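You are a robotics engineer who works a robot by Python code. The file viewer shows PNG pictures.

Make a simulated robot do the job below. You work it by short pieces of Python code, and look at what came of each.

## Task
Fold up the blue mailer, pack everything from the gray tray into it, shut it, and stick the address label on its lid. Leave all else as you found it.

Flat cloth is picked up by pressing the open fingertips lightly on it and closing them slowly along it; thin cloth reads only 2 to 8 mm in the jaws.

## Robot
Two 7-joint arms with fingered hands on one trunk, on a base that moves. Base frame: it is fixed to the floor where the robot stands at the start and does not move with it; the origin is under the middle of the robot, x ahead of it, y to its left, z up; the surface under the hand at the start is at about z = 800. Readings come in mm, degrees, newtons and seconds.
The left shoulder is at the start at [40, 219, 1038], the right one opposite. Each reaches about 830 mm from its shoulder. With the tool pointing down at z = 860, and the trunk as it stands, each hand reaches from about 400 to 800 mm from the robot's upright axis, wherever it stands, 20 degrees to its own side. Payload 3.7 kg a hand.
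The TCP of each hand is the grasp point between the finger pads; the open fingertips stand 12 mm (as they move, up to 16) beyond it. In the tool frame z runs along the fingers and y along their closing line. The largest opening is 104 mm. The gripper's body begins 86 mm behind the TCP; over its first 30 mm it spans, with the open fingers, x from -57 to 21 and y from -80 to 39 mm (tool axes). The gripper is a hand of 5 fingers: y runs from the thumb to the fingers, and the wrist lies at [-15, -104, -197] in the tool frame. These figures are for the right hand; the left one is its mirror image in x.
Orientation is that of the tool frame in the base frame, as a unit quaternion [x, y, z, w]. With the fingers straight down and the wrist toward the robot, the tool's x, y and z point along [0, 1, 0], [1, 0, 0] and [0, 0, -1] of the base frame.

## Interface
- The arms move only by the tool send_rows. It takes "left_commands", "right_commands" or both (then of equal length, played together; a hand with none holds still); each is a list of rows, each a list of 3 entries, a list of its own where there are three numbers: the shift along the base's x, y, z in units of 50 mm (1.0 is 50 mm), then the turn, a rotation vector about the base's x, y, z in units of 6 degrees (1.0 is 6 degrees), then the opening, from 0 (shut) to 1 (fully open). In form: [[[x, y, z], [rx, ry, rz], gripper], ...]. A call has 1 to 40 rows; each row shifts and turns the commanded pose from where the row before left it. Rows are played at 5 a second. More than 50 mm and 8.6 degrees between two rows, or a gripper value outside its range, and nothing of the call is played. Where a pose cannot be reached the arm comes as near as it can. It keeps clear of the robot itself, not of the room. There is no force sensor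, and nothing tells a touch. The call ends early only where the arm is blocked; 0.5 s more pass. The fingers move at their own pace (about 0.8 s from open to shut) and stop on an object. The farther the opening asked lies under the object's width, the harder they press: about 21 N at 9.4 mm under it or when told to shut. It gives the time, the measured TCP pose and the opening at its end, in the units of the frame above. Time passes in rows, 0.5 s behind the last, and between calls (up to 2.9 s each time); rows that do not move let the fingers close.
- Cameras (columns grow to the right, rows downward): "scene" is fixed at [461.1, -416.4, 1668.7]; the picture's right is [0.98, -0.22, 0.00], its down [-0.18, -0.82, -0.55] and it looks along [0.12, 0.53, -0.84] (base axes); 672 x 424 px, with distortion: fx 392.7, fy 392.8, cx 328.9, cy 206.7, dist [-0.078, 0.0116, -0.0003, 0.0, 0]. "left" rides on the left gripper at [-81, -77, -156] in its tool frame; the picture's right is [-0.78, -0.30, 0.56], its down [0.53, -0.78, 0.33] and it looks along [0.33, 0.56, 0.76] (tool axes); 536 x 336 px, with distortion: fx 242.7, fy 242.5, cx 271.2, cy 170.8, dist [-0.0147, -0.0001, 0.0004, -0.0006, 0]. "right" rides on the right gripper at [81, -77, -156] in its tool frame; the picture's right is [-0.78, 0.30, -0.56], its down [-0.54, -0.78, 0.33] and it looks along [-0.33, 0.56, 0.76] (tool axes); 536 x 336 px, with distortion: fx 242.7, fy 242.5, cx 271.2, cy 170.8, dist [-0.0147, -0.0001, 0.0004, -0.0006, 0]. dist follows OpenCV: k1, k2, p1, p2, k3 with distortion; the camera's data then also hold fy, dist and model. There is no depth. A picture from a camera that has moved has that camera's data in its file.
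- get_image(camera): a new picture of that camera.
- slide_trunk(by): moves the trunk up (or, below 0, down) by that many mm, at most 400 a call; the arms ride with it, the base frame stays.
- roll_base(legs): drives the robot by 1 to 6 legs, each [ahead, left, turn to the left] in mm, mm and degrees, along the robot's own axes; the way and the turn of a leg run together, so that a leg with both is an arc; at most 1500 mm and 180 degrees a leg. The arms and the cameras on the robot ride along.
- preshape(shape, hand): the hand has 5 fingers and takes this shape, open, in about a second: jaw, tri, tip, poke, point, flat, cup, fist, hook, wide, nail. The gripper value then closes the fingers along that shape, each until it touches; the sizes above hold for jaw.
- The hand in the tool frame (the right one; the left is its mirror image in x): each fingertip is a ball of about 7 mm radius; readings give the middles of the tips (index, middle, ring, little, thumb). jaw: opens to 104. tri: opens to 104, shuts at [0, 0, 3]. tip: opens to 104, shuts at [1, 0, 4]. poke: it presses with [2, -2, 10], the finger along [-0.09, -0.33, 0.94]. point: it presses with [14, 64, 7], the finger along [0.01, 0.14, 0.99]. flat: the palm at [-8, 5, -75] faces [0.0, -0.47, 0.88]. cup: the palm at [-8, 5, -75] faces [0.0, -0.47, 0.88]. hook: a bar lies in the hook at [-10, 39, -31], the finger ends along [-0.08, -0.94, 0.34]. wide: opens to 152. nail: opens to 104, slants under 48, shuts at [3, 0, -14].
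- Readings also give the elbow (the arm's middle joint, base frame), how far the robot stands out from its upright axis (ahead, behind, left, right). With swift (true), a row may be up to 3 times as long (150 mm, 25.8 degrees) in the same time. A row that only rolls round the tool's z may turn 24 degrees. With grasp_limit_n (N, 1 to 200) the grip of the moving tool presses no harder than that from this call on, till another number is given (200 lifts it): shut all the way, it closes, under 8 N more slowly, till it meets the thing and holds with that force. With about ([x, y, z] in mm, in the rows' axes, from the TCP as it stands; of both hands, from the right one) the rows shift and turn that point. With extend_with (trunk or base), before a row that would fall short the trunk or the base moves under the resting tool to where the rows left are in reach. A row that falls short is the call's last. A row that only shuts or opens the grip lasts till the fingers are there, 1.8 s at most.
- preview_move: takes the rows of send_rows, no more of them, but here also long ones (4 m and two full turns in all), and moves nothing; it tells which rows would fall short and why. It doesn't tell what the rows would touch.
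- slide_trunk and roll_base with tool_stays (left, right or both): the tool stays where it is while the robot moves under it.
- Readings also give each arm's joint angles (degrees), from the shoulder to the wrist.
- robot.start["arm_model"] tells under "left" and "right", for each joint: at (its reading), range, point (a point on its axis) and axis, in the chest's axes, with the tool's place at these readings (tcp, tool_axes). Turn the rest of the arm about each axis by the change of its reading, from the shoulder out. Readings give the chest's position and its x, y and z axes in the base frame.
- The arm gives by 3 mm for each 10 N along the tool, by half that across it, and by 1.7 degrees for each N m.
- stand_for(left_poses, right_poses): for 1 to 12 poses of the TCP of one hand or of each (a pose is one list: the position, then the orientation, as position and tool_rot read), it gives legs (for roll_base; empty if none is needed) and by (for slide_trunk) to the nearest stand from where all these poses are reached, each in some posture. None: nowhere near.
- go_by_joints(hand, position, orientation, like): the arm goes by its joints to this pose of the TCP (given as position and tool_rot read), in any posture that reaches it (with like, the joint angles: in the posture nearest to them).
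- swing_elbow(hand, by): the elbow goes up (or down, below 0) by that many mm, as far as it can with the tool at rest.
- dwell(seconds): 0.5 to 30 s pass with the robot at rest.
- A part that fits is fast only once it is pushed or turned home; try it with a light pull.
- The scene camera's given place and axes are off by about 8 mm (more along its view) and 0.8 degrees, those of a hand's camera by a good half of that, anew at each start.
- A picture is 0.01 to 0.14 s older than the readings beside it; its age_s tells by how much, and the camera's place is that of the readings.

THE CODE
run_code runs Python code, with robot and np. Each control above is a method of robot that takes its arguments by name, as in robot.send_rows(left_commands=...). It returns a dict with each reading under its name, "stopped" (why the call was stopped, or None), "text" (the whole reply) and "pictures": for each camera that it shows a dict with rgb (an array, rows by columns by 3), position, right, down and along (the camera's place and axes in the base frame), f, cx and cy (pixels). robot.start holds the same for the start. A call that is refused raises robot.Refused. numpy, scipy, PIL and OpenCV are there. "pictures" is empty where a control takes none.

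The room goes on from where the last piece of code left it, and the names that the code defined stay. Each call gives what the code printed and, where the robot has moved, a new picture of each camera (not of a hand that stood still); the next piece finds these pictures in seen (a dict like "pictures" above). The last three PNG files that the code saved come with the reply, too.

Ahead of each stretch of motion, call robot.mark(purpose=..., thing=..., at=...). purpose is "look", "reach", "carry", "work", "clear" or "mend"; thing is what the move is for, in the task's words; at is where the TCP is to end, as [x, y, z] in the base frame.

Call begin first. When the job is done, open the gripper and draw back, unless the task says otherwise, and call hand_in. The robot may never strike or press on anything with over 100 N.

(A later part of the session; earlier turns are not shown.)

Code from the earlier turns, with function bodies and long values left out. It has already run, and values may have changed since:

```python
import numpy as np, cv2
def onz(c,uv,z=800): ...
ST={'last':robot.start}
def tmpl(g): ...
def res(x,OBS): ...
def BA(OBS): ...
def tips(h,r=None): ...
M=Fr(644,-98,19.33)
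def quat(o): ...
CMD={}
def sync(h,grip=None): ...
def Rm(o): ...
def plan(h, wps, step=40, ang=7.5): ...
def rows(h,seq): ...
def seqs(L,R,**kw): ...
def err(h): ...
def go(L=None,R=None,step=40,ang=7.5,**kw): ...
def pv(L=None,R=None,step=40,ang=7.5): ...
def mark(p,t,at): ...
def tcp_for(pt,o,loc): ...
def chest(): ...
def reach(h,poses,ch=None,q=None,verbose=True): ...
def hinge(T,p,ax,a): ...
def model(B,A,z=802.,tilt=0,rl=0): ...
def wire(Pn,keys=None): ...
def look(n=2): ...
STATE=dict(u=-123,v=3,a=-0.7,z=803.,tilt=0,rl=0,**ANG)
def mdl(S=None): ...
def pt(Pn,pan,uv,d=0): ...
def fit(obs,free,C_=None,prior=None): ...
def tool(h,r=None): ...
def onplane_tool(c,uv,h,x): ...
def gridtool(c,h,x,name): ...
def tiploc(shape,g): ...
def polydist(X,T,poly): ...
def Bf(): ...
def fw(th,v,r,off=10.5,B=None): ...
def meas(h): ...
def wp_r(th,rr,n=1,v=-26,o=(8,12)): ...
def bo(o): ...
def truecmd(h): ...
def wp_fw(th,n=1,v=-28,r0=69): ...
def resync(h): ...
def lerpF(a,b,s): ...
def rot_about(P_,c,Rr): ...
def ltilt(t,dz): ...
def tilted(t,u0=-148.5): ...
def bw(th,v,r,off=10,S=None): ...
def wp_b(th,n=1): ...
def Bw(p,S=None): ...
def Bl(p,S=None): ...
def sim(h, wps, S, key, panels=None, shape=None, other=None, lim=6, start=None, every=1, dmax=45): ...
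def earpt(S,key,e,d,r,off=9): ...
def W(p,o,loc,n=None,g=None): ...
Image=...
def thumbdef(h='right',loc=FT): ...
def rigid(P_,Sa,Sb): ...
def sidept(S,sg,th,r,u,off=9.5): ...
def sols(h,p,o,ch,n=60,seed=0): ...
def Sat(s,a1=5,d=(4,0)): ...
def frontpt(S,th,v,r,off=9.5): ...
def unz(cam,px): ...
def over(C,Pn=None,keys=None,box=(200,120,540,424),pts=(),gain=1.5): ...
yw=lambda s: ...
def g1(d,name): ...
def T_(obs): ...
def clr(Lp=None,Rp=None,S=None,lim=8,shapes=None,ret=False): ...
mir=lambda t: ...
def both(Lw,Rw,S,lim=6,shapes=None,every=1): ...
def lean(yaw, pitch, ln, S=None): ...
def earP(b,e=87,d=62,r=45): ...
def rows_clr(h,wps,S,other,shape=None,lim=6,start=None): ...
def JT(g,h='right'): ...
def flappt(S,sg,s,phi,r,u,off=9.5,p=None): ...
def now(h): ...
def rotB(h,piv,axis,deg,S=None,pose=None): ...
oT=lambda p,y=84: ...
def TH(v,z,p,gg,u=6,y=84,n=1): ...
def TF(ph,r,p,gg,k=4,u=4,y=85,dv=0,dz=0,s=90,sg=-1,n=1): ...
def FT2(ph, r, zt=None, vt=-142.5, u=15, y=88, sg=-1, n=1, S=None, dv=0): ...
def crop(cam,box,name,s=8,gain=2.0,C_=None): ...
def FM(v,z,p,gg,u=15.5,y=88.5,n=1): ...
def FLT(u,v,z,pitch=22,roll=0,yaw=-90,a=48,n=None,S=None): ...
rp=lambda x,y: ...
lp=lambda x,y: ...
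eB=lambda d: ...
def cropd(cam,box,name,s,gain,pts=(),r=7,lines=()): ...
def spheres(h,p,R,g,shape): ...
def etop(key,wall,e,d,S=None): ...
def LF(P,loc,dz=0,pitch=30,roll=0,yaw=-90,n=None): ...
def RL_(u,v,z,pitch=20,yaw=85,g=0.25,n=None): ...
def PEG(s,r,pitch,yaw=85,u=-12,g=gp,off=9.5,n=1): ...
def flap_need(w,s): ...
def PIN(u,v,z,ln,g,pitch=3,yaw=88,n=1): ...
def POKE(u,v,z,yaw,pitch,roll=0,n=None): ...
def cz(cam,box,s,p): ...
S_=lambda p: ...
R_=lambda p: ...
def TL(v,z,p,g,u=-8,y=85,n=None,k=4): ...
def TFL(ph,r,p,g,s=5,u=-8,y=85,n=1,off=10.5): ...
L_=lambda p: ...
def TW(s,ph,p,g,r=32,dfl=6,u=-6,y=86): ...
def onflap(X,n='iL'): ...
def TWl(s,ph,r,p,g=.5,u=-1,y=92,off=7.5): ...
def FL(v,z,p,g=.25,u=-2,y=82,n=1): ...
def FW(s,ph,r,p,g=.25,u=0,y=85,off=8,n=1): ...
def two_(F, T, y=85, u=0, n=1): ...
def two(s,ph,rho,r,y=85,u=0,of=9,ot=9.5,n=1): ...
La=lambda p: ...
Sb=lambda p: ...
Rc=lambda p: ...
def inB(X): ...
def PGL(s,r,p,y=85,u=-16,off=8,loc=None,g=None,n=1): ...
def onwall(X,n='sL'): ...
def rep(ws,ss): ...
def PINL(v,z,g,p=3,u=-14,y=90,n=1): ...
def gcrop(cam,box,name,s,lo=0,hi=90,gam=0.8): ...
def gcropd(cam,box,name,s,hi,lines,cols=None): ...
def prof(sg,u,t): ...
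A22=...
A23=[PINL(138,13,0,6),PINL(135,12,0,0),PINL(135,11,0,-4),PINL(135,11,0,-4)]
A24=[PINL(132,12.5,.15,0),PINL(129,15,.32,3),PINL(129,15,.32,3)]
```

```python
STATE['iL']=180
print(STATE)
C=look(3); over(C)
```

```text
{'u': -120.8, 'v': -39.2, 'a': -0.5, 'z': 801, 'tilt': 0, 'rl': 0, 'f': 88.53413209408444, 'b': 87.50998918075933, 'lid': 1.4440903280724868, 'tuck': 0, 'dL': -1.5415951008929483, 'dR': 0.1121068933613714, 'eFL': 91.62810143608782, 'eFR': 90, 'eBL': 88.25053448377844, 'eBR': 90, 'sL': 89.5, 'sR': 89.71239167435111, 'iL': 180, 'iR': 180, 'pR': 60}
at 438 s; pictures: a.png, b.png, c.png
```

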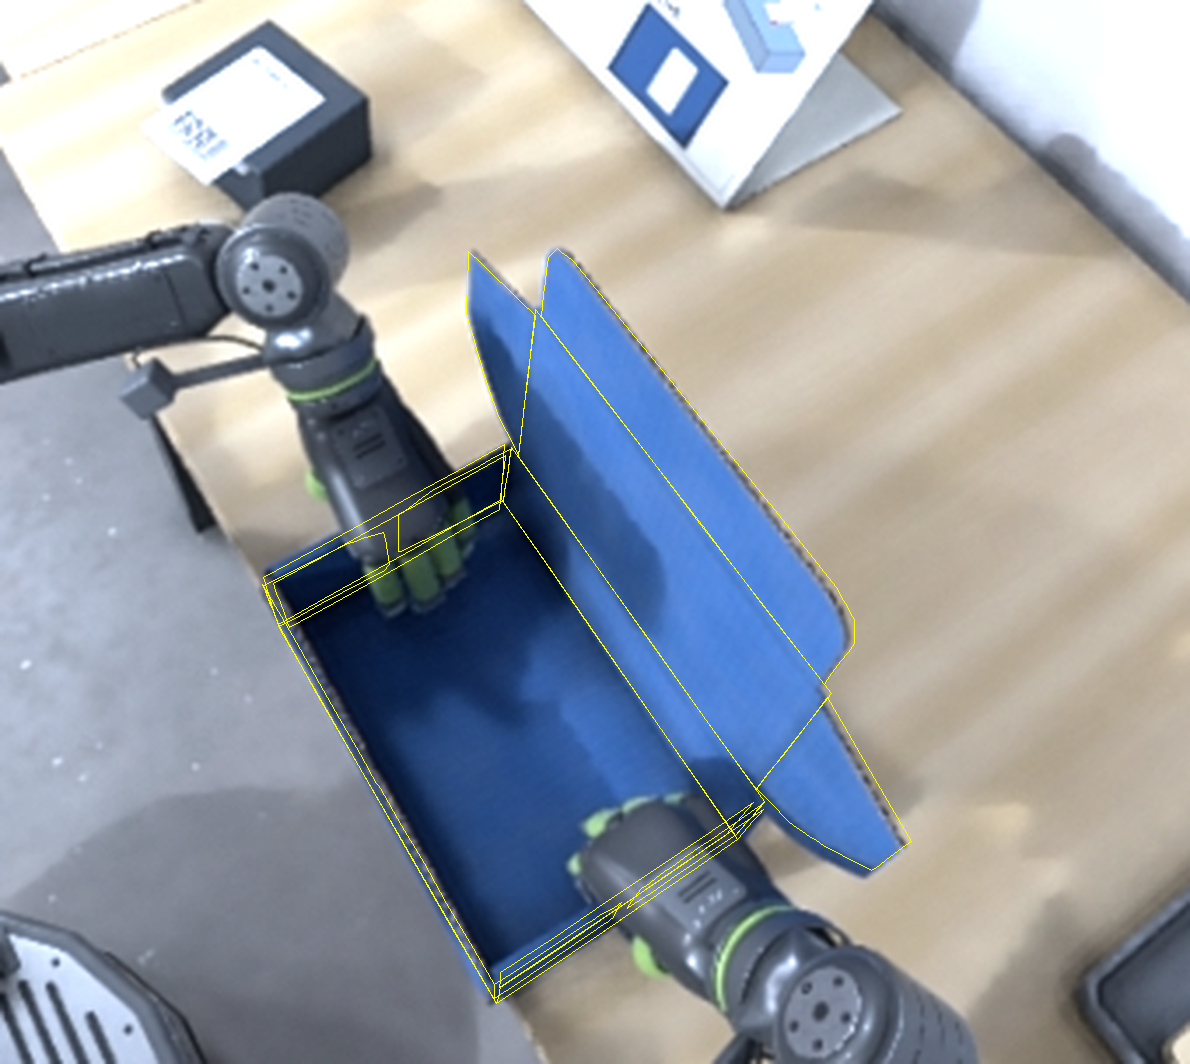

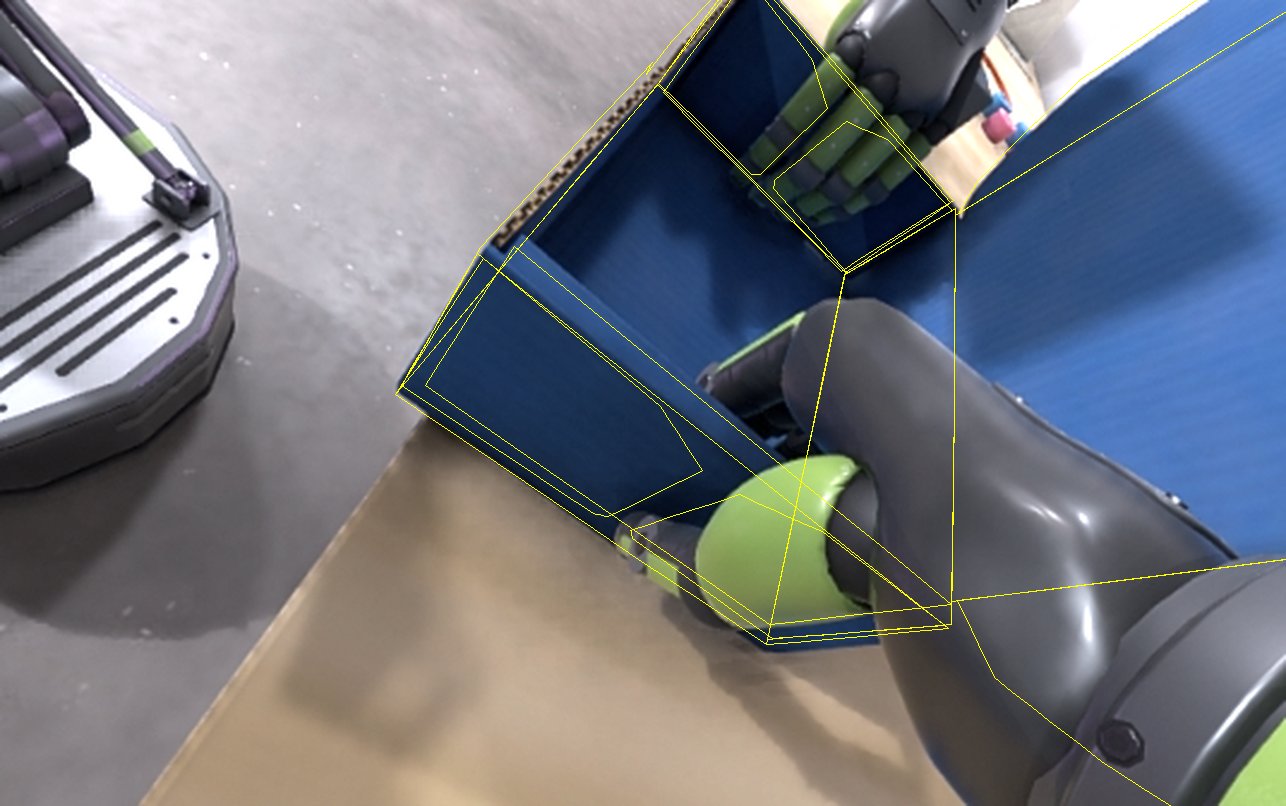

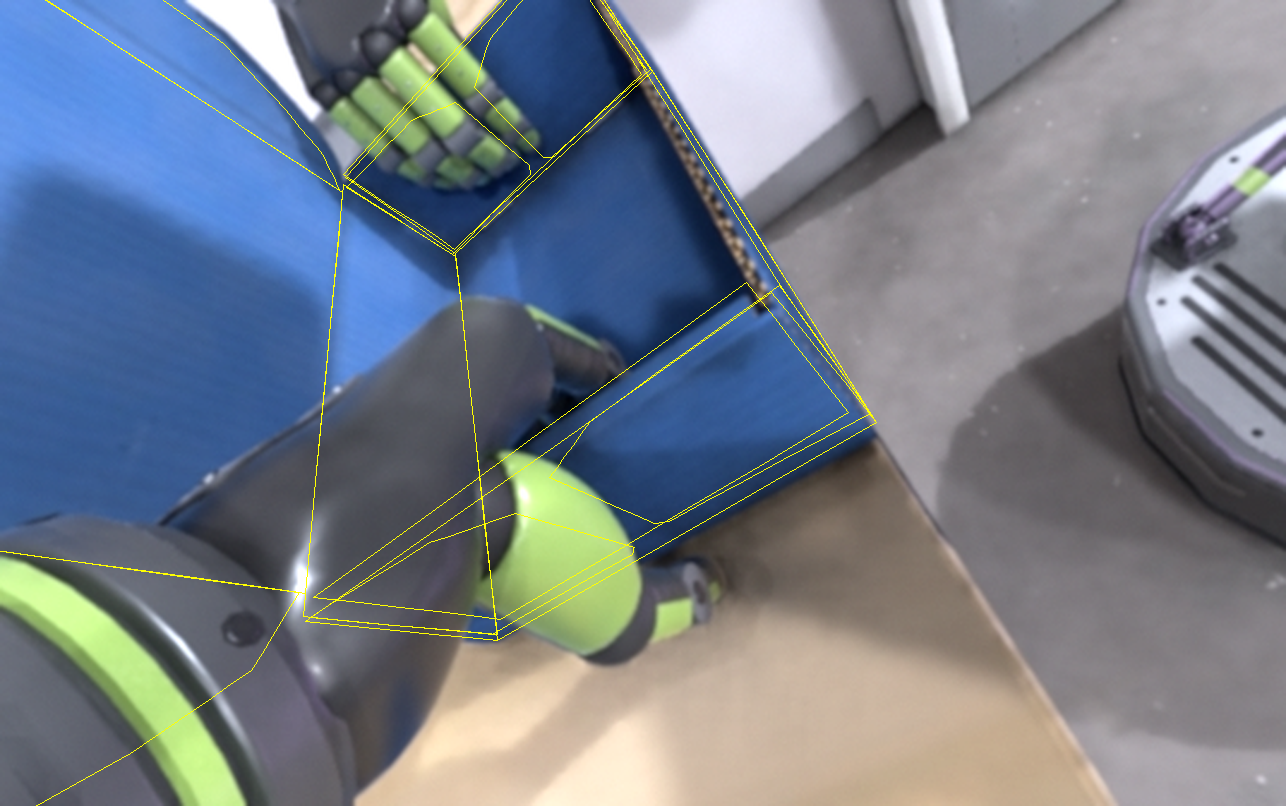

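```python
C=look(6)
crop('left',(120,0,300,130),'a.png',7,2.5)
crop('right',(260,0,410,130),'b.png',7,4)
print(CMD['left'],CMD['right'])
print(ST['last'].keys())
print(ST['last']['text'])
```

```text
[array([-133.67374384,   89.91725957,  817.5       ]), array([[ 9.99961923e-01, -8.71457608e-03, -4.56711580e-04],
       [-8.72653550e-03, -9.98591510e-01, -5.23339635e-02],
       [-3.46944695e-18,  5.23359562e-02, -9.98629535e-01]]), 0.32] [array([-122.31546052, -171.7144317 ,  832.5       ]), array([[-9.98474175e-01, -5.51449870e-02, -2.89002631e-03],
       [-5.52206650e-02,  9.97105801e-01,  5.22561007e-02],
       [ 2.05364836e-19,  5.23359562e-02, -9.98629535e-01]]), 0.0]
dict_keys(['stopped', 'text', 'time_s', 'left_position', 'left_tool_rot', 'left_gripper_width', 'left_shape', 'left_fingertips', 'left_joint angles', 'left_elbow', 'right_position', 'right_tool_rot', 'right_gripper_width', 'right_shape', 'right_fingertips', 'right_joint angles', 'right_elbow', "left joints allow a turn about the tool's z of", 'trunk travel left (down, up)', 'robot x, y, heading', 'stands out', 'chest position', 'chest axes', 'pictures'])
time_s: 438.1
left_position: [490.1, -56.8, 817.1]
left_tool_rot: [0.986, 0.164, 0.003, 0.023]
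left_gripper_width: 33.0
left_shape: jaw
left_fingertips: [[-4.5, 24.3, 3.0], [12.0, 23.7, 3.9], [27.2, 22.2, 0.3], [43.1, 26.5, -12.1], [-0.7, -24.7, 2.6]]
left_joint angles: [67.1, 24.9, -49.2, 67.5, 91.5, -86.3, -56.1]
left_elbow: [183.4, 92.3, 932.3]
right_position: [585.5, -299.4, 832.1]
right_tool_rot: [-0.196, 0.98, 0.026, -0.005]
right_gripper_width: 8.0
right_shape: jaw
right_fingertips: [[5.0, 13.7, 3.5], [-11.7, 11.8, 1.8], [-27.8, 10.8, -1.8], [-42.2, 14.5, -13.1], [0.0, -6.0, 2.2]]
right_joint angles: [73.8, 30.4, -56.4, 59.6, 102.1, -88.9, -67.4]
right_elbow: [413.7, -572.5, 965.5]
left joints allow a turn about the tool's z of: [50.0, -220.0]
trunk travel left (down, up): [-274.0, 198.0]
robot x, y, heading: [-3.9, -332.2, 18.8]
stands out: [639.0, 410.0, 418.0, 441.0]
chest position: [-1.2, -332.0, 1032.9]
chest axes: [[0.9454, 0.3259, -0.0028], [-0.3259, 0.9454, 0.0003], [0.0027, 0.0007, 1.0]]
at 438 s; pictures: a.png, b.png
```

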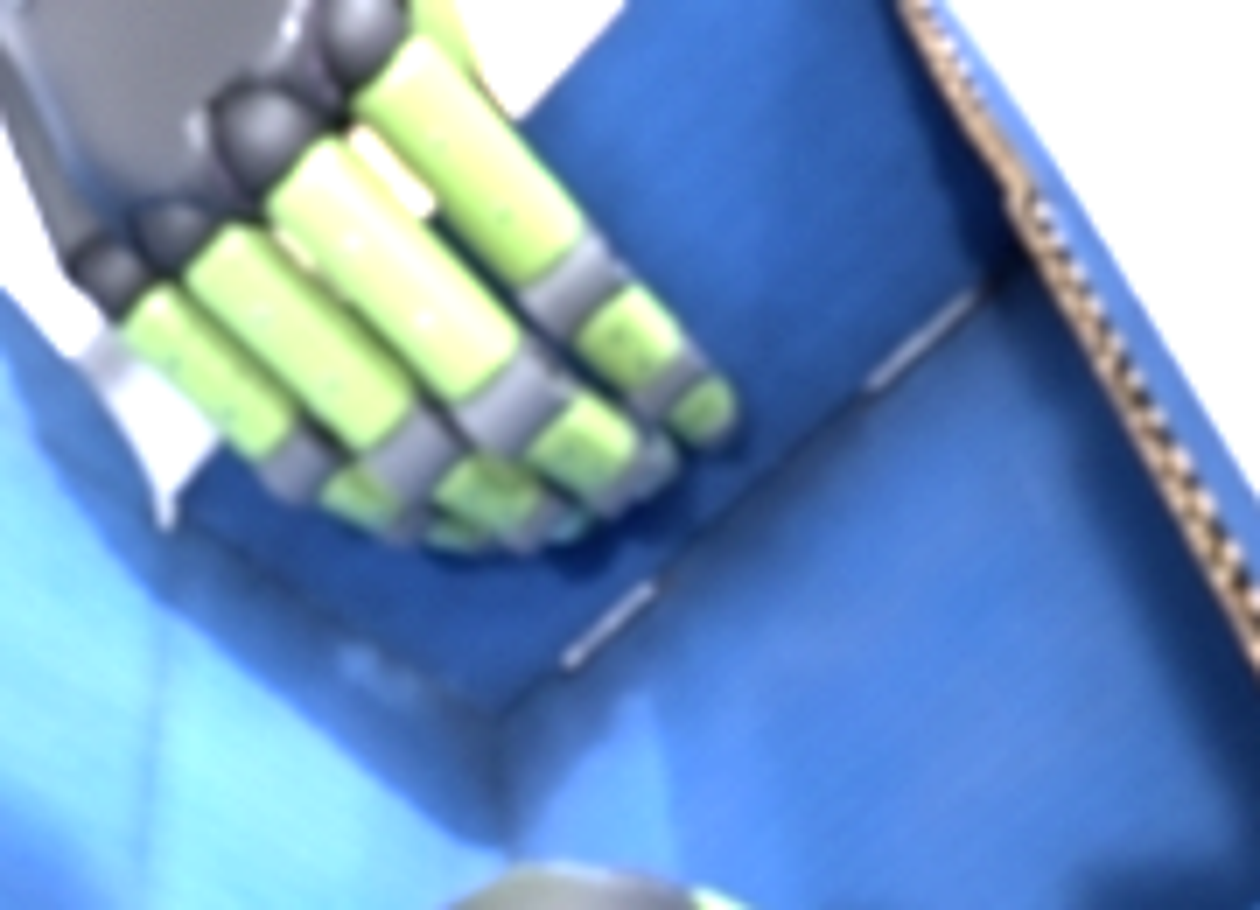

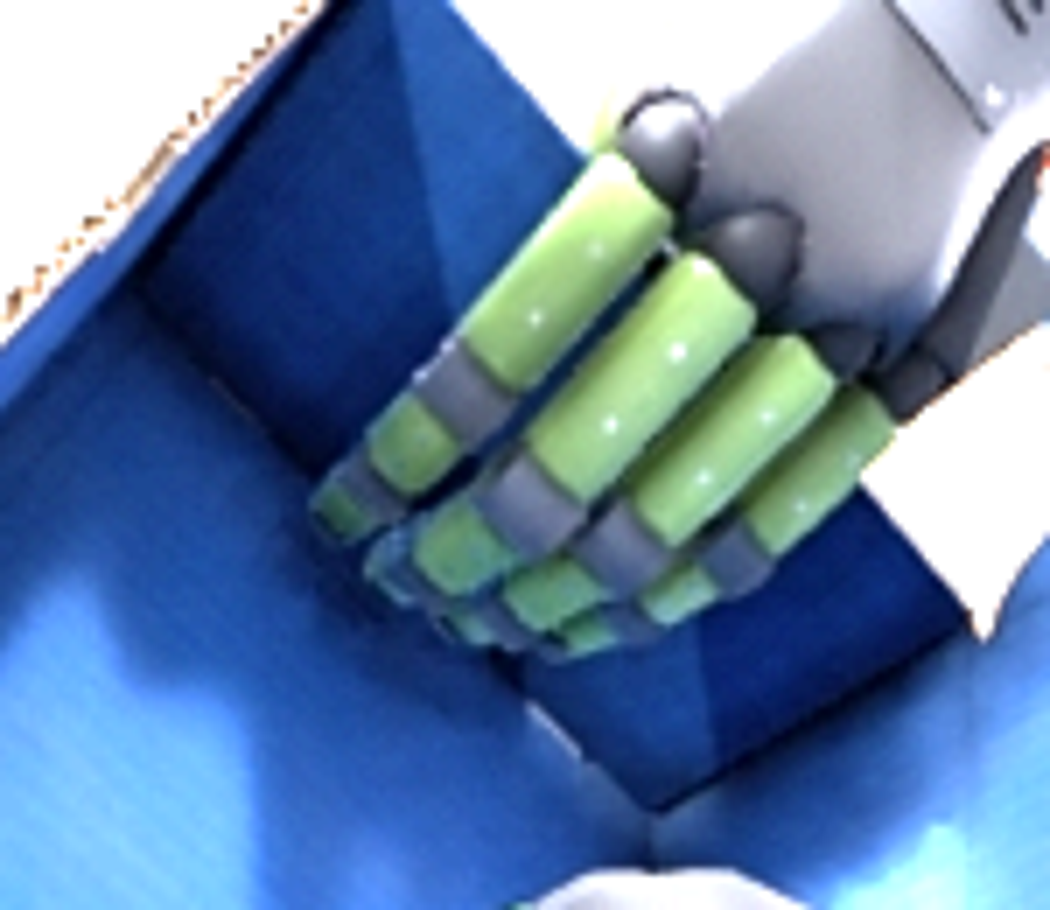

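```python
print(Bl(CMD['right'][0]), Bl(M.l(ST['last']['right_position'])))
for p in (3,-3,-8,-13,-18,-23):
    pose=(CMD['right'][0],(86.83,p),0.08)
    print(p,end=': '); clr(None,pose,STATE,6)
print(reach('right',[(CMD['right'][0],(86.83,p)) for p in (3,-8,-18,-23)]))
```

```text
[  -0.35901092 -132.52261067   30.        ] [ 8.00882304e-02 -1.31486941e+02  2.96000000e+01]
3: LR 154 middleP/middleP | r:eFR index1,thumb6 | r:eBR middle-0,ring-0,little0 | r:sR index3,middle2,ring3,little3,thumb2 | r:iR indexP5,index-5,middle-6,ring-6,little-6
-3: LR 150 middleP/middleP | r:eFR index0 | r:eBR middle-1,ring-0,little1 | r:sR index3,middle2,ring3,little4,thumb3 | r:iR index-6,middle-7,ring-6,little-5
-8: LR 147 middleP/middleP | r:eFR index-0 | r:eBR middle-1,ring-0,little2 | r:sR index2,middle2,ring2,little5,thenar5,thumbP5,thumb3 | r:iR index-6,middle-7,ring-6,little-4
-13: LR 144 middleP/middleP | r:eFR index-1 | r:eBR index6,middle-2,ring-0,little3 | r:sR index2,middle1,ring2,little6,thenar1,thumbP3,thumb3 | r:iR index-7,middle-8,ring-6,little-3
-18: LR 140 middleP/middleP | r:eFR index-1,thumbP4,thumb4 | r:eBR index5,middle-2,ring-1,little4,thumbP5,thumb6 | r:sR index1,middle0,ring2,thenar-3,thumbP-1,thumb1 | r:iR index-7,middle-8,ring-7,little-2,thenar3
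-23: LR 134 middleP/middleP | r:eFR index-2,thumbP1,thumb3 | r:eBR index5,middle-3,ring-1,little5,thumbP3,thumb4 | r:sR index1,middle-0,ring2,thenar-5,thumbP-6,thumb-1 | r:iR index-8,middle-8,ring-7,little-1,thenar-0,thumbP3
right [-122, -172, 833] (86.83, 3) [72, 32, -55, 64, 100, -85, -60] ok 0 0 elb [-383, -384, 958] wr [-114, -287, 1024]
right [-122, -172, 833] (86.83, -8) [77, 30, -61, 64, 94, -88, -55] ok 0 0 elb [-370, -370, 977] wr [-112, -248, 1042]
right [-122, -172, 833] (86.83, -18) [81, 26, -68, 64, 89, -91, -52] ok 0 0 elb [-359, -353, 995] wr [-109, -211, 1052]
right [-122, -172, 833] (86.83, -23) [83, 25, -72, 63, 88, -92, -50] ok 0 0 elb [-354, -344, 1004] wr [-108, -192, 1055]
[(array([ 72.05801916,  32.24469116, -55.13769949,  64.07969789,
        99.82000728, -85.10498512, -60.19564088]), np.float64(0.0019638371728142845), np.float64(0.0007185106141135705), array([[-648.40368576, -159.04874875, 1033.24616   ],
       [-648.80350084, -227.54730647, 1033.13916184],
       [-572.5585268 , -278.71492747, 1008.18506974],
       [-382.66631327, -384.32773109,  958.12127792],
       [-290.32083193, -363.83477996,  973.58713396],
       [-113.65716473, -287.07570093, 1023.94313745],
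       [-111.70244061, -251.75211871,  981.88523506]])), (array([ 76.74257292,  29.54528708, -61.14278404,  64.3762255 ,
        93.5954928 , -88.08339582, -55.21240596]), np.float64(0.0018756821627180737), np.float64(0.000699262881405486), array([[-648.40368576, -159.04874875, 1033.24616   ],
       [-648.80137783, -227.54731537, 1033.13685552],
       [-568.51820368, -274.89718458, 1013.98858468],
       [-370.42326864, -370.22997643,  976.71665432],
       [-280.37194928, -341.78023824,  993.09447476],
       [-111.51436338, -248.49268853, 1042.31234819],
       [-110.04512657, -221.83132087,  994.27592326]])), (array([ 81.0338607 ,  26.36121041, -67.68678894,  63.50513616,
        89.35853172, -90.7904144 , -51.56571258]), np.float64(0.0018902168187378623), np.float64(0.0007057119842676073), array([[-648.40368576, -159.04874875, 1033.24616   ],
       [-648.79927361, -227.54732457, 1033.13490139],
       [-564.83984771, -270.25357442, 1019.68212924],
       [-359.47994911, -353.39654243,  994.51497744],
       [-271.57398059, -318.22910253, 1009.43690875],
       [-109.43110643, -210.95618893, 1052.33311989],
       [-108.44977549, -193.02915054, 1000.38885778]])), (array([ 83.28748675,  24.54217712, -71.62870018,  62.66045918,
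        88.00422094, -91.91490584, -50.03978996]), np.float64(0.0019227105059809722), np.float64(0.0007177929974738906), array([[-648.40368576, -159.04874875, 1033.24616   ],
       [-648.79811158, -227.54732978, 1033.13393974],
       [-563.07257671, -267.53930781, 1022.8516631 ],
       [-354.31960215, -343.6524628 , 1004.20612275],
       [-267.43631557, -305.41073639, 1017.46273327],
       [-108.36158779, -191.67729335, 1054.84955783],
       [-107.63613176, -178.33908166, 1001.53772222]]))]
at 438 s; pictures: none, as the robot has not moved
```

```python
P0=tuple(CMD['right'])
wps=[]
for k,d in enumerate((-5,-10,-15)):
    p,R_,g=rotB('right',[0,-133,27],[1,0,0],d,pose=P0)
    wps.append((p+[0,0,-0.4*(k+1)],R_,0.0,1))
mark('work','blue mailer: right side flap',wps[-1][0])
r=go(R=wps)
C=look(4)
crop('left',(120,0,300,130),'a.png',7,2.5)
crop('right',(150,60,330,220),'b.png',6,2.5)
print(ST['last']['right_fingertips'])
```

```text
t 439.8 stopped None base [-3.9, -332.1, 18.8] chest [-1.6, -331.7, 1033.0]
  left M [-131.8   90.2  817.2] w 33.1 jaw q [67, 25, -49, 68, 92, -86, -56]
  right M [-123.  -169.9  831.9] w 8.0 jaw q [79, 27, -63, 61, 93, -92, -61]
  err right [-0.7  1.1  0.8] [ 0.3 -0.1 -0.2] tips [[-128.2, -158.5, 826.6], [-113.2, -159.5, 828.0], [-122.4, -177.8, 830.4]]
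[[4.6, 12.5, 2.9], [-10.3, 10.4, 1.7], [-26.9, 10.4, -2.5], [-42.2, 14.5, -13.1], [-0.2, -7.5, 3.1]]
at 440 s; pictures: scene, right, a.png, b.png
```

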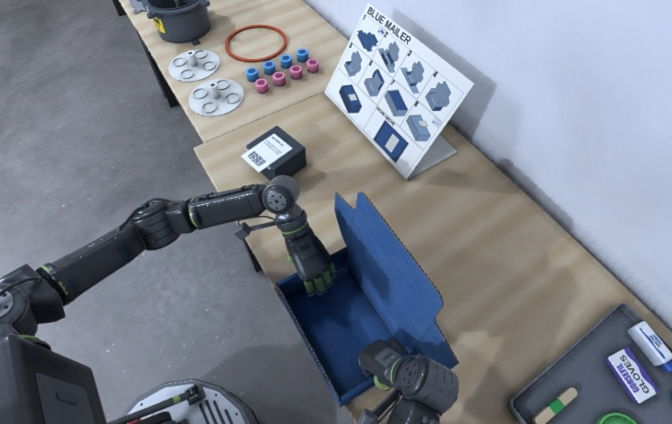

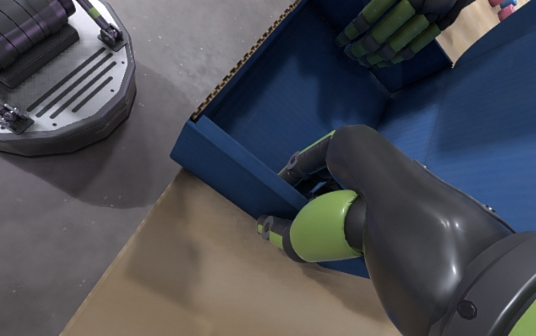

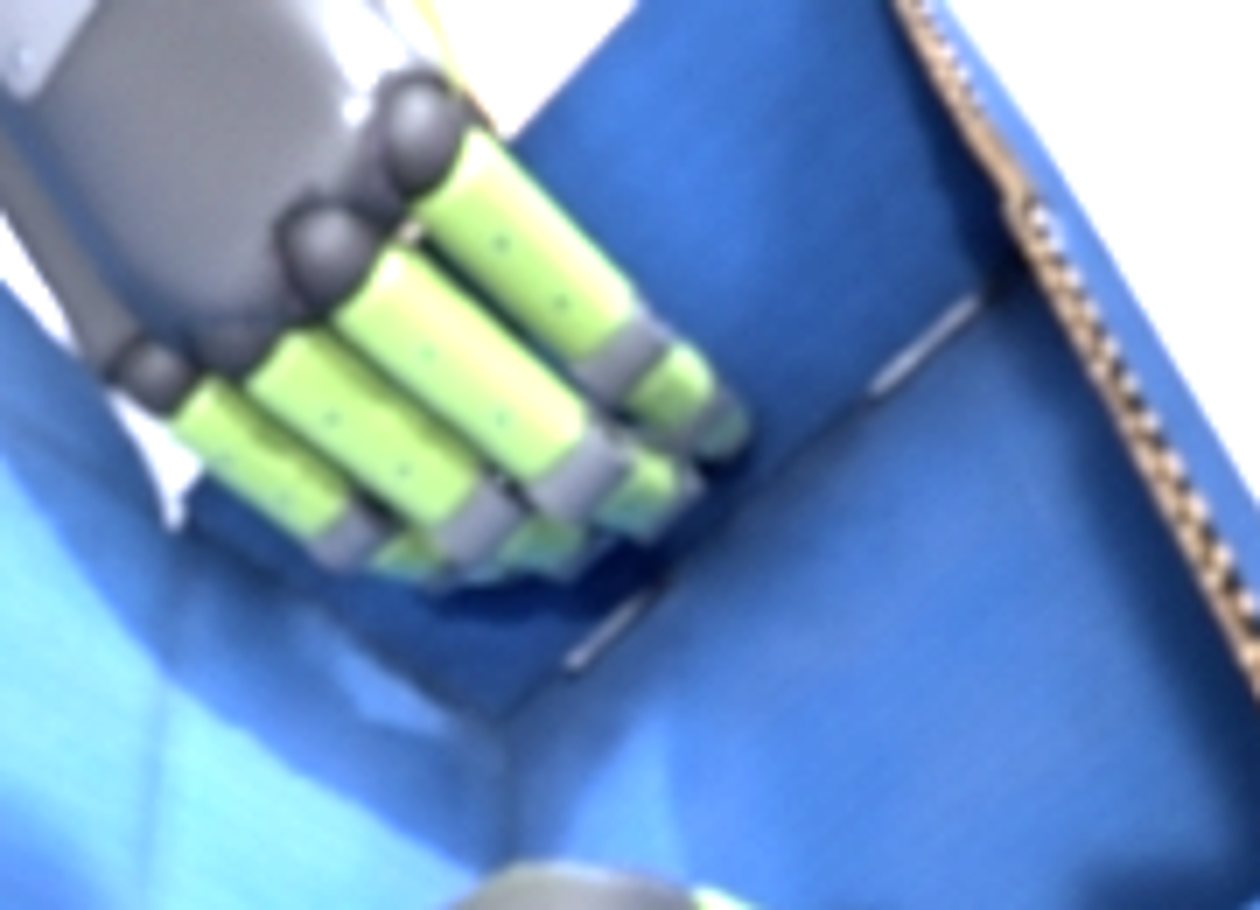

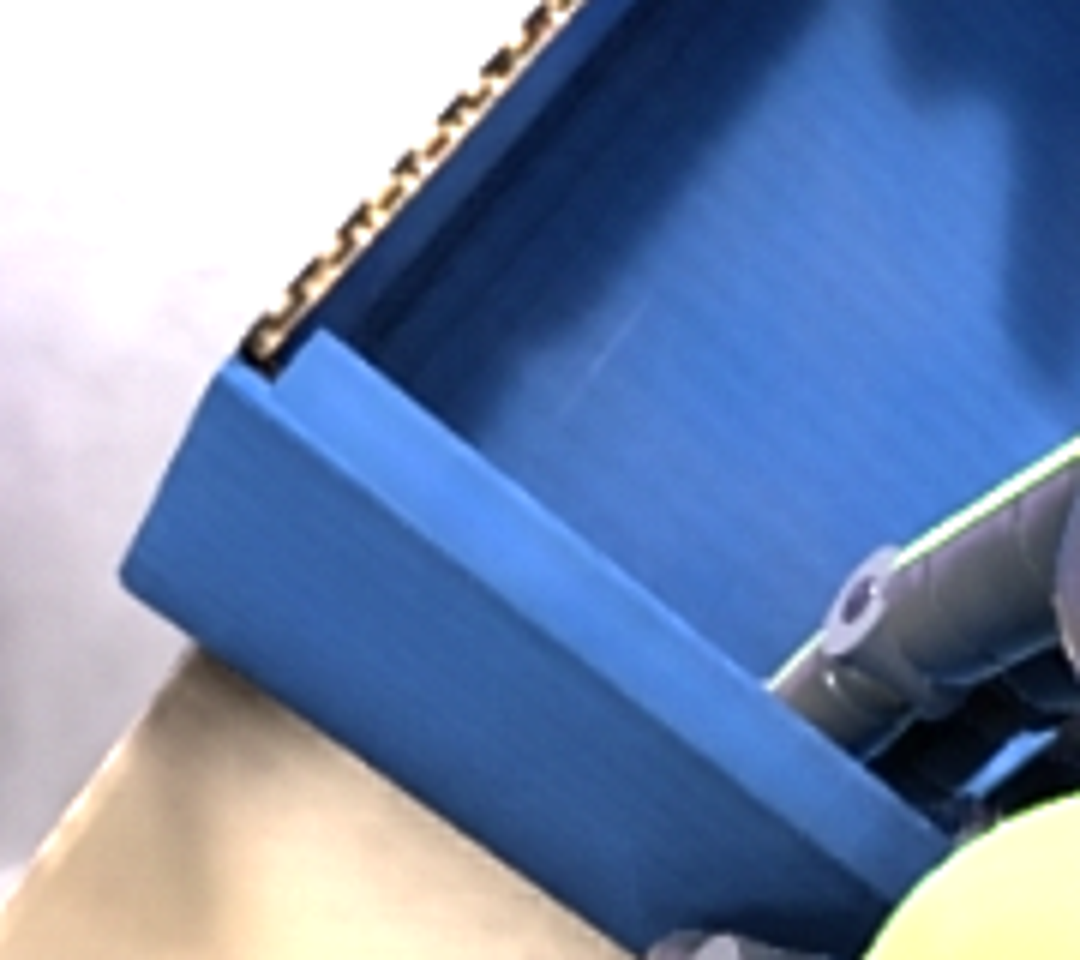

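```python
C0=C
mark('work','blue mailer: right side flap',CMD['right'][0])
r=go(R=[(None,None,0.17,1),(None,None,0.17,1)])
C=look(4)
crop('left',(120,0,300,130),'a.png',7,2.5)
crop('right',(150,60,330,220),'b.png',6,2.5)
print(ST['last']['right_fingertips'])
```

```text
t 441.3 stopped None base [-3.9, -332.2, 18.8] chest [-1.3, -331.7, 1032.9]
  left M [-131.6   89.9  817.1] w 33.1 jaw q [67, 25, -49, 68, 92, -86, -56]
  right M [-122.8 -170.8  830.2] w 17.6 jaw q [79, 27, -63, 61, 93, -92, -61]
  err right [-0.5  0.2 -0.9] [ 0.2  0.2 -0.2] tips [[-129.1, -155.0, 824.6], [-113.0, -156.5, 825.5], [-122.2, -184.8, 829.5]]
[[5.4, 16.9, 2.3], [-10.6, 14.4, 1.6], [-27.3, 11.6, -1.9], [-42.1, 16.3, -12.8], [0.0, -13.6, 3.5]]
at 442 s; pictures: scene, right, a.png, b.png
```

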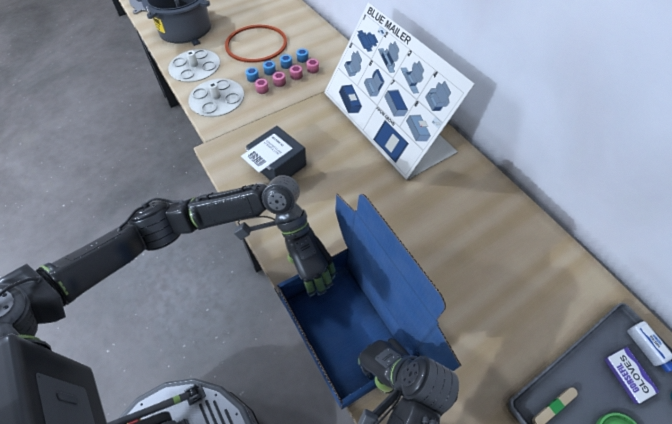

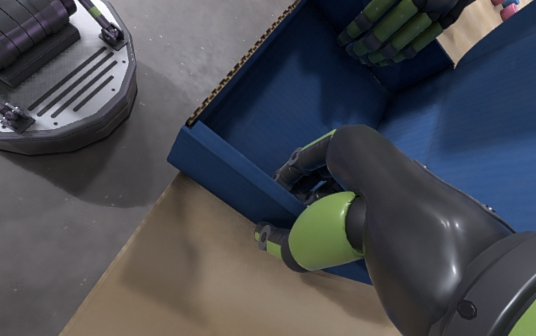

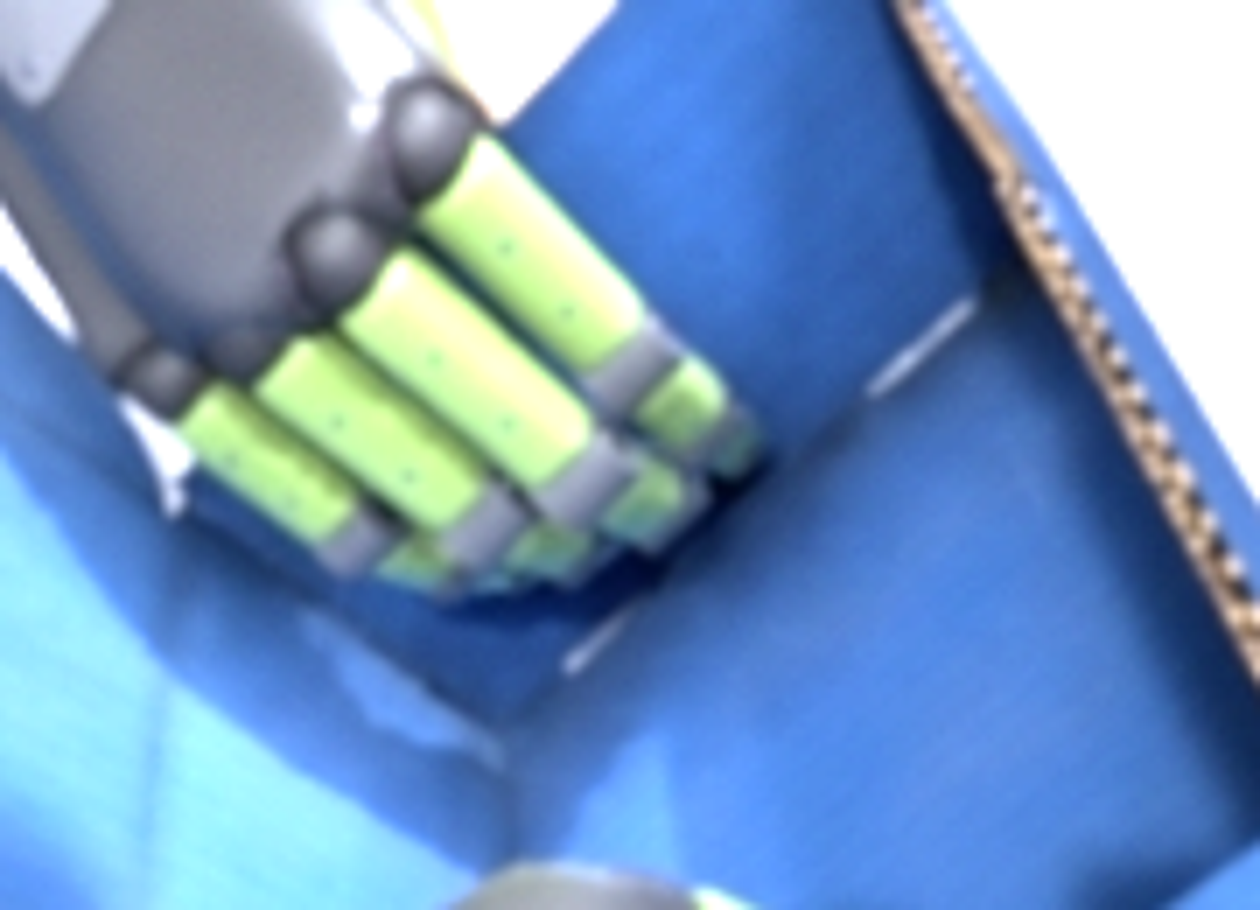

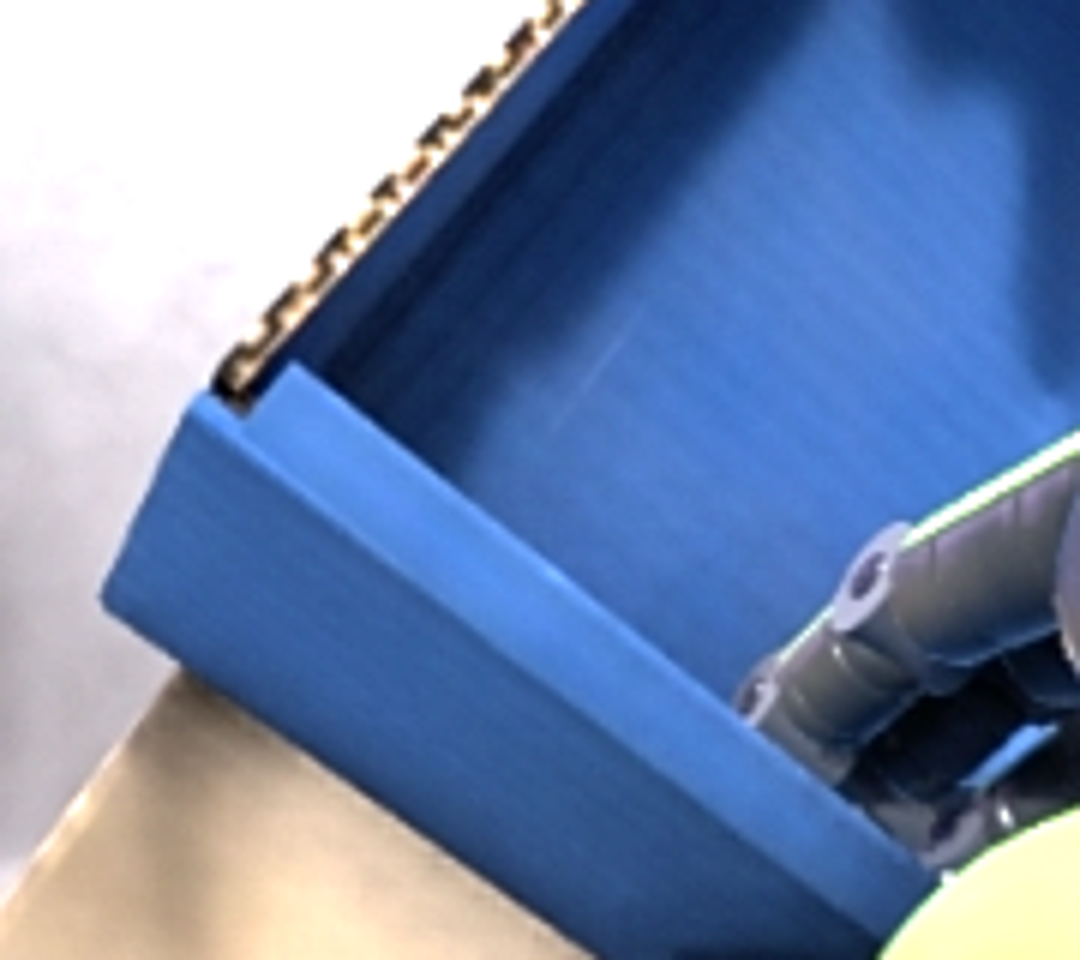

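```python
C=look(10)
def side(ims,name,s):
    out=[np.array(Image.fromarray(i).resize((i.shape[1]*s,i.shape[0]*s),Image.BICUBIC)) for i in ims]
    Image.fromarray(np.vstack(out)).save(name)
def sub(c,box,g): return np.clip(c['rgb'][box[1]:box[3],box[0]:box[2]].astype(float)*g,0,255).astype(np.uint8)
bx=(180,25,290,110)
side([sub(C0['left'],bx,3),sub(C['left'],bx,3)],'a.png',7)
for nm,c,px in (('front strip',C['left'],[(120+870/7,393/7),(120+975/7,300/7)]),('back strip',C['left'],[(120+567/7,668/7)])):
    for p in px: print(nm,Bl(onz(c,p,804)).round(1))
over(C)
side([sub(C0['left'],bx,3),sub(C['left'],bx,3)],'a.png',7)
```

```text
front strip [ 672.2 -255.6    1.5]
front strip [ 645.7 -263.7    1.5]
back strip [ 757.9 -227.6    1.5]
at 442 s; pictures: b.png, c.png, a.png
```

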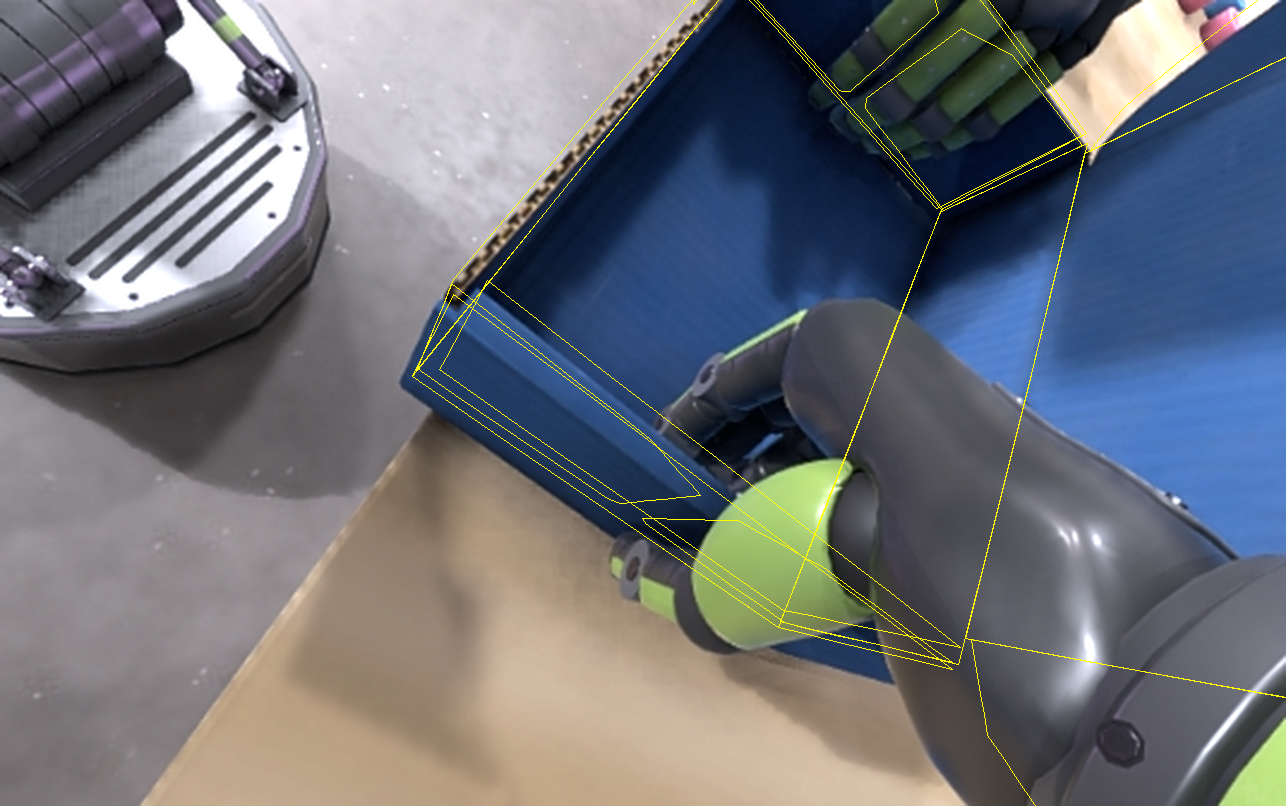

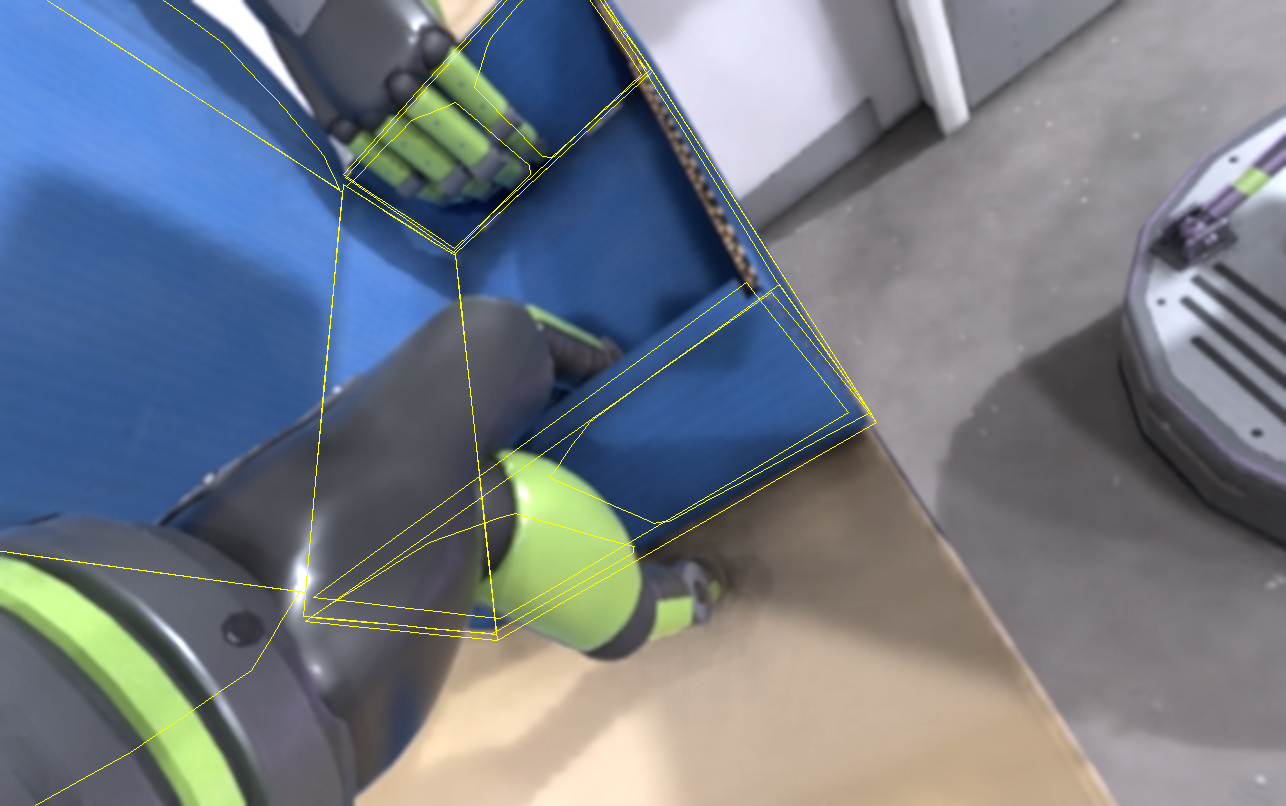

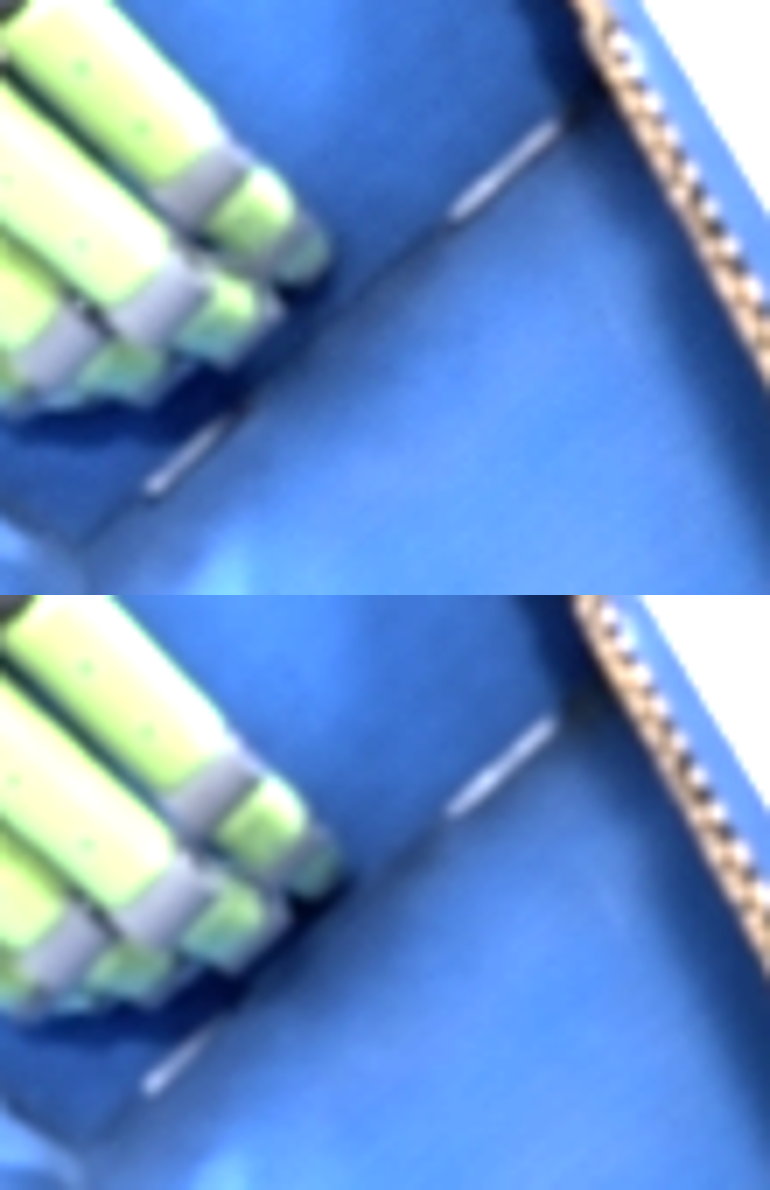

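```python
S_=dict(STATE)
fit([('left','sL',(-85.5,210),(757,297)),('right','sR',(-85.5,-131.5),(402,384)),('right','f',(-163,-129),(450,302)),('left','sL',(-85.5,131.5),(870,424))],['u','v','a'])
print(STATE)
Rn=(CMD['right'][0],CMD['right'][1],.17)
for yaw,p in ((-45,22),(-45,30),(-60,22),(-30,22),(-60,10),(-45,10)):
    for u in (-45,-55):
        w=POKE(u,-126,89,yaw,p)
        print(yaw,p,u,end=': '); clr(w[:3],Rn,STATE,6,{'left':'poke'})
```

```text
{'u': -118.9, 'v': -42.0, 'a': -0.9} res [1.7 3.4 5.  2.7]
{'u': -118.93772616445429, 'v': -42.02342034870514, 'a': -0.894215996760379, 'z': 801, 'tilt': 0, 'rl': 0, 'f': 88.53413209408444, 'b': 87.50998918075933, 'lid': 1.4440903280724868, 'tuck': 0, 'dL': -1.5415951008929483, 'dR': 0.1121068933613714, 'eFL': 91.62810143608782, 'eFR': 90, 'eBL': 88.25053448377844, 'eBR': 90, 'sL': 89.5, 'sR': 89.71239167435111, 'iL': 180, 'iR': 180, 'pR': 60}
-45 22 -45: LR -15 ringP/palm | l:sR index4 | l:iR index2 | r:sR thenar-1,thumbP2,thumb3 | r:iR index1,middle2,ring5,thenar5
-45 22 -55: LR -6 ringP/palm | l:sR index4 | l:iR index2 | r:sR thenar-1,thumbP2,thumb3 | r:iR index1,middle2,ring5,thenar5
-45 30 -45: LR -8 ringP/palm | l:sR index5 | l:iR index3 | r:sR thenar-1,thumbP2,thumb3 | r:iR index1,middle2,ring5,thenar5
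-45 30 -55: LR 1 ringP/palm | l:sR index5 | l:iR index3 | r:sR thenar-1,thumbP2,thumb3 | r:iR index1,middle2,ring5,thenar5
-60 22 -45: LR -17 ringP/palm | l:sR index4 | l:iR index2 | r:sR thenar-1,thumbP2,thumb3 | r:iR index1,middle2,ring5,thenar5
-60 22 -55: LR -7 ringP/palm | l:sR index4 | l:iR index2 | r:sR thenar-1,thumbP2,thumb3 | r:iR index1,middle2,ring5,thenar5
-30 22 -45: LR -13 middleP/palm | l:sR index5 | l:iR index1 | r:sR thenar-1,thumbP2,thumb3 | r:iR index1,middle2,ring5,thenar5
-30 22 -55: LR -3 middleP/palm | l:sR index5 | l:iR index1 | r:sR thenar-1,thumbP2,thumb3 | r:iR index1,middle2,ring5,thenar5
-60 10 -45: LR -20 ringP/palm | l:sR index3 | l:iR index1 | r:sR thenar-1,thumbP2,thumb3 | r:iR index1,middle2,ring5,thenar5
-60 10 -55: LR -17 littleP/palm | l:sR index3 | l:iR index1 | r:sR thenar-1,thumbP2,thumb3 | r:iR index1,middle2,ring5,thenar5
-45 10 -45: LR -22 ringP/palm | l:sR index3 | l:iR index1 | r:sR thenar-1,thumbP2,thumb3 | r:iR index1,middle2,ring5,thenar5
-45 10 -55: LR -13 ringP/palm | l:sR index3 | l:iR index1 | r:sR thenar-1,thumbP2,thumb3 | r:iR index1,middle2,ring5,thenar5
at 442 s; pictures: none, as the robot has not moved
```

```python
STATE.update(u=-121.3,v=-42.5,a=-0.5)
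over(C)
Rn=(np.array([-122.3,-171.5,832.]),(86.83,6),.17)
for yaw,p in ((-45,22),(-45,30),(-30,22)):
    for u in (-45,-52):
        w=POKE(u,-126,89,yaw,p)
        print(yaw,p,u,end=': '); clr(w[:3],Rn,STATE,6,{'left':'poke'})
w=POKE(-48,-126,89,-45,22); x=reach('left',[(w[0],w[1])])
```

```text
-45 22 -45: LR -6 middleP/palm | l:sR index4 | l:iR index2 | r:sR thumb3 | r:iR index3,middle2,ring2,little1
-45 22 -52: LR -1 middleP/palm | l:sR index4 | l:iR index2 | r:sR thumb3 | r:iR index3,middle2,ring2,little1
-45 30 -45: LR 1 middleP/palm | l:sR index5 | l:iR index3 | r:sR thumb3 | r:iR index3,middle2,ring2,little1
-45 30 -52: LR 6 middleP/palm | l:sR index5 | l:iR index3 | r:sR thumb3 | r:iR index3,middle2,ring2,little1
-30 22 -45: LR -4 middleP/palm | l:sR index5 | l:iR index1 | r:sR thumb3 | r:iR index3,middle2,ring2,little1
-30 22 -52: LR 0 middleP/palm | l:sR index5 | l:iR index1 | r:sR thumb3 | r:iR index3,middle2,ring2,little1
left [-170, -165, 895]  [67, 6, -62, 95, 36, -65, 33] ok 0 0 elb [-350, 225, 919] wr [-279, -33, 1038]
at 442 s; pictures: a.png, b.png, c.png
```

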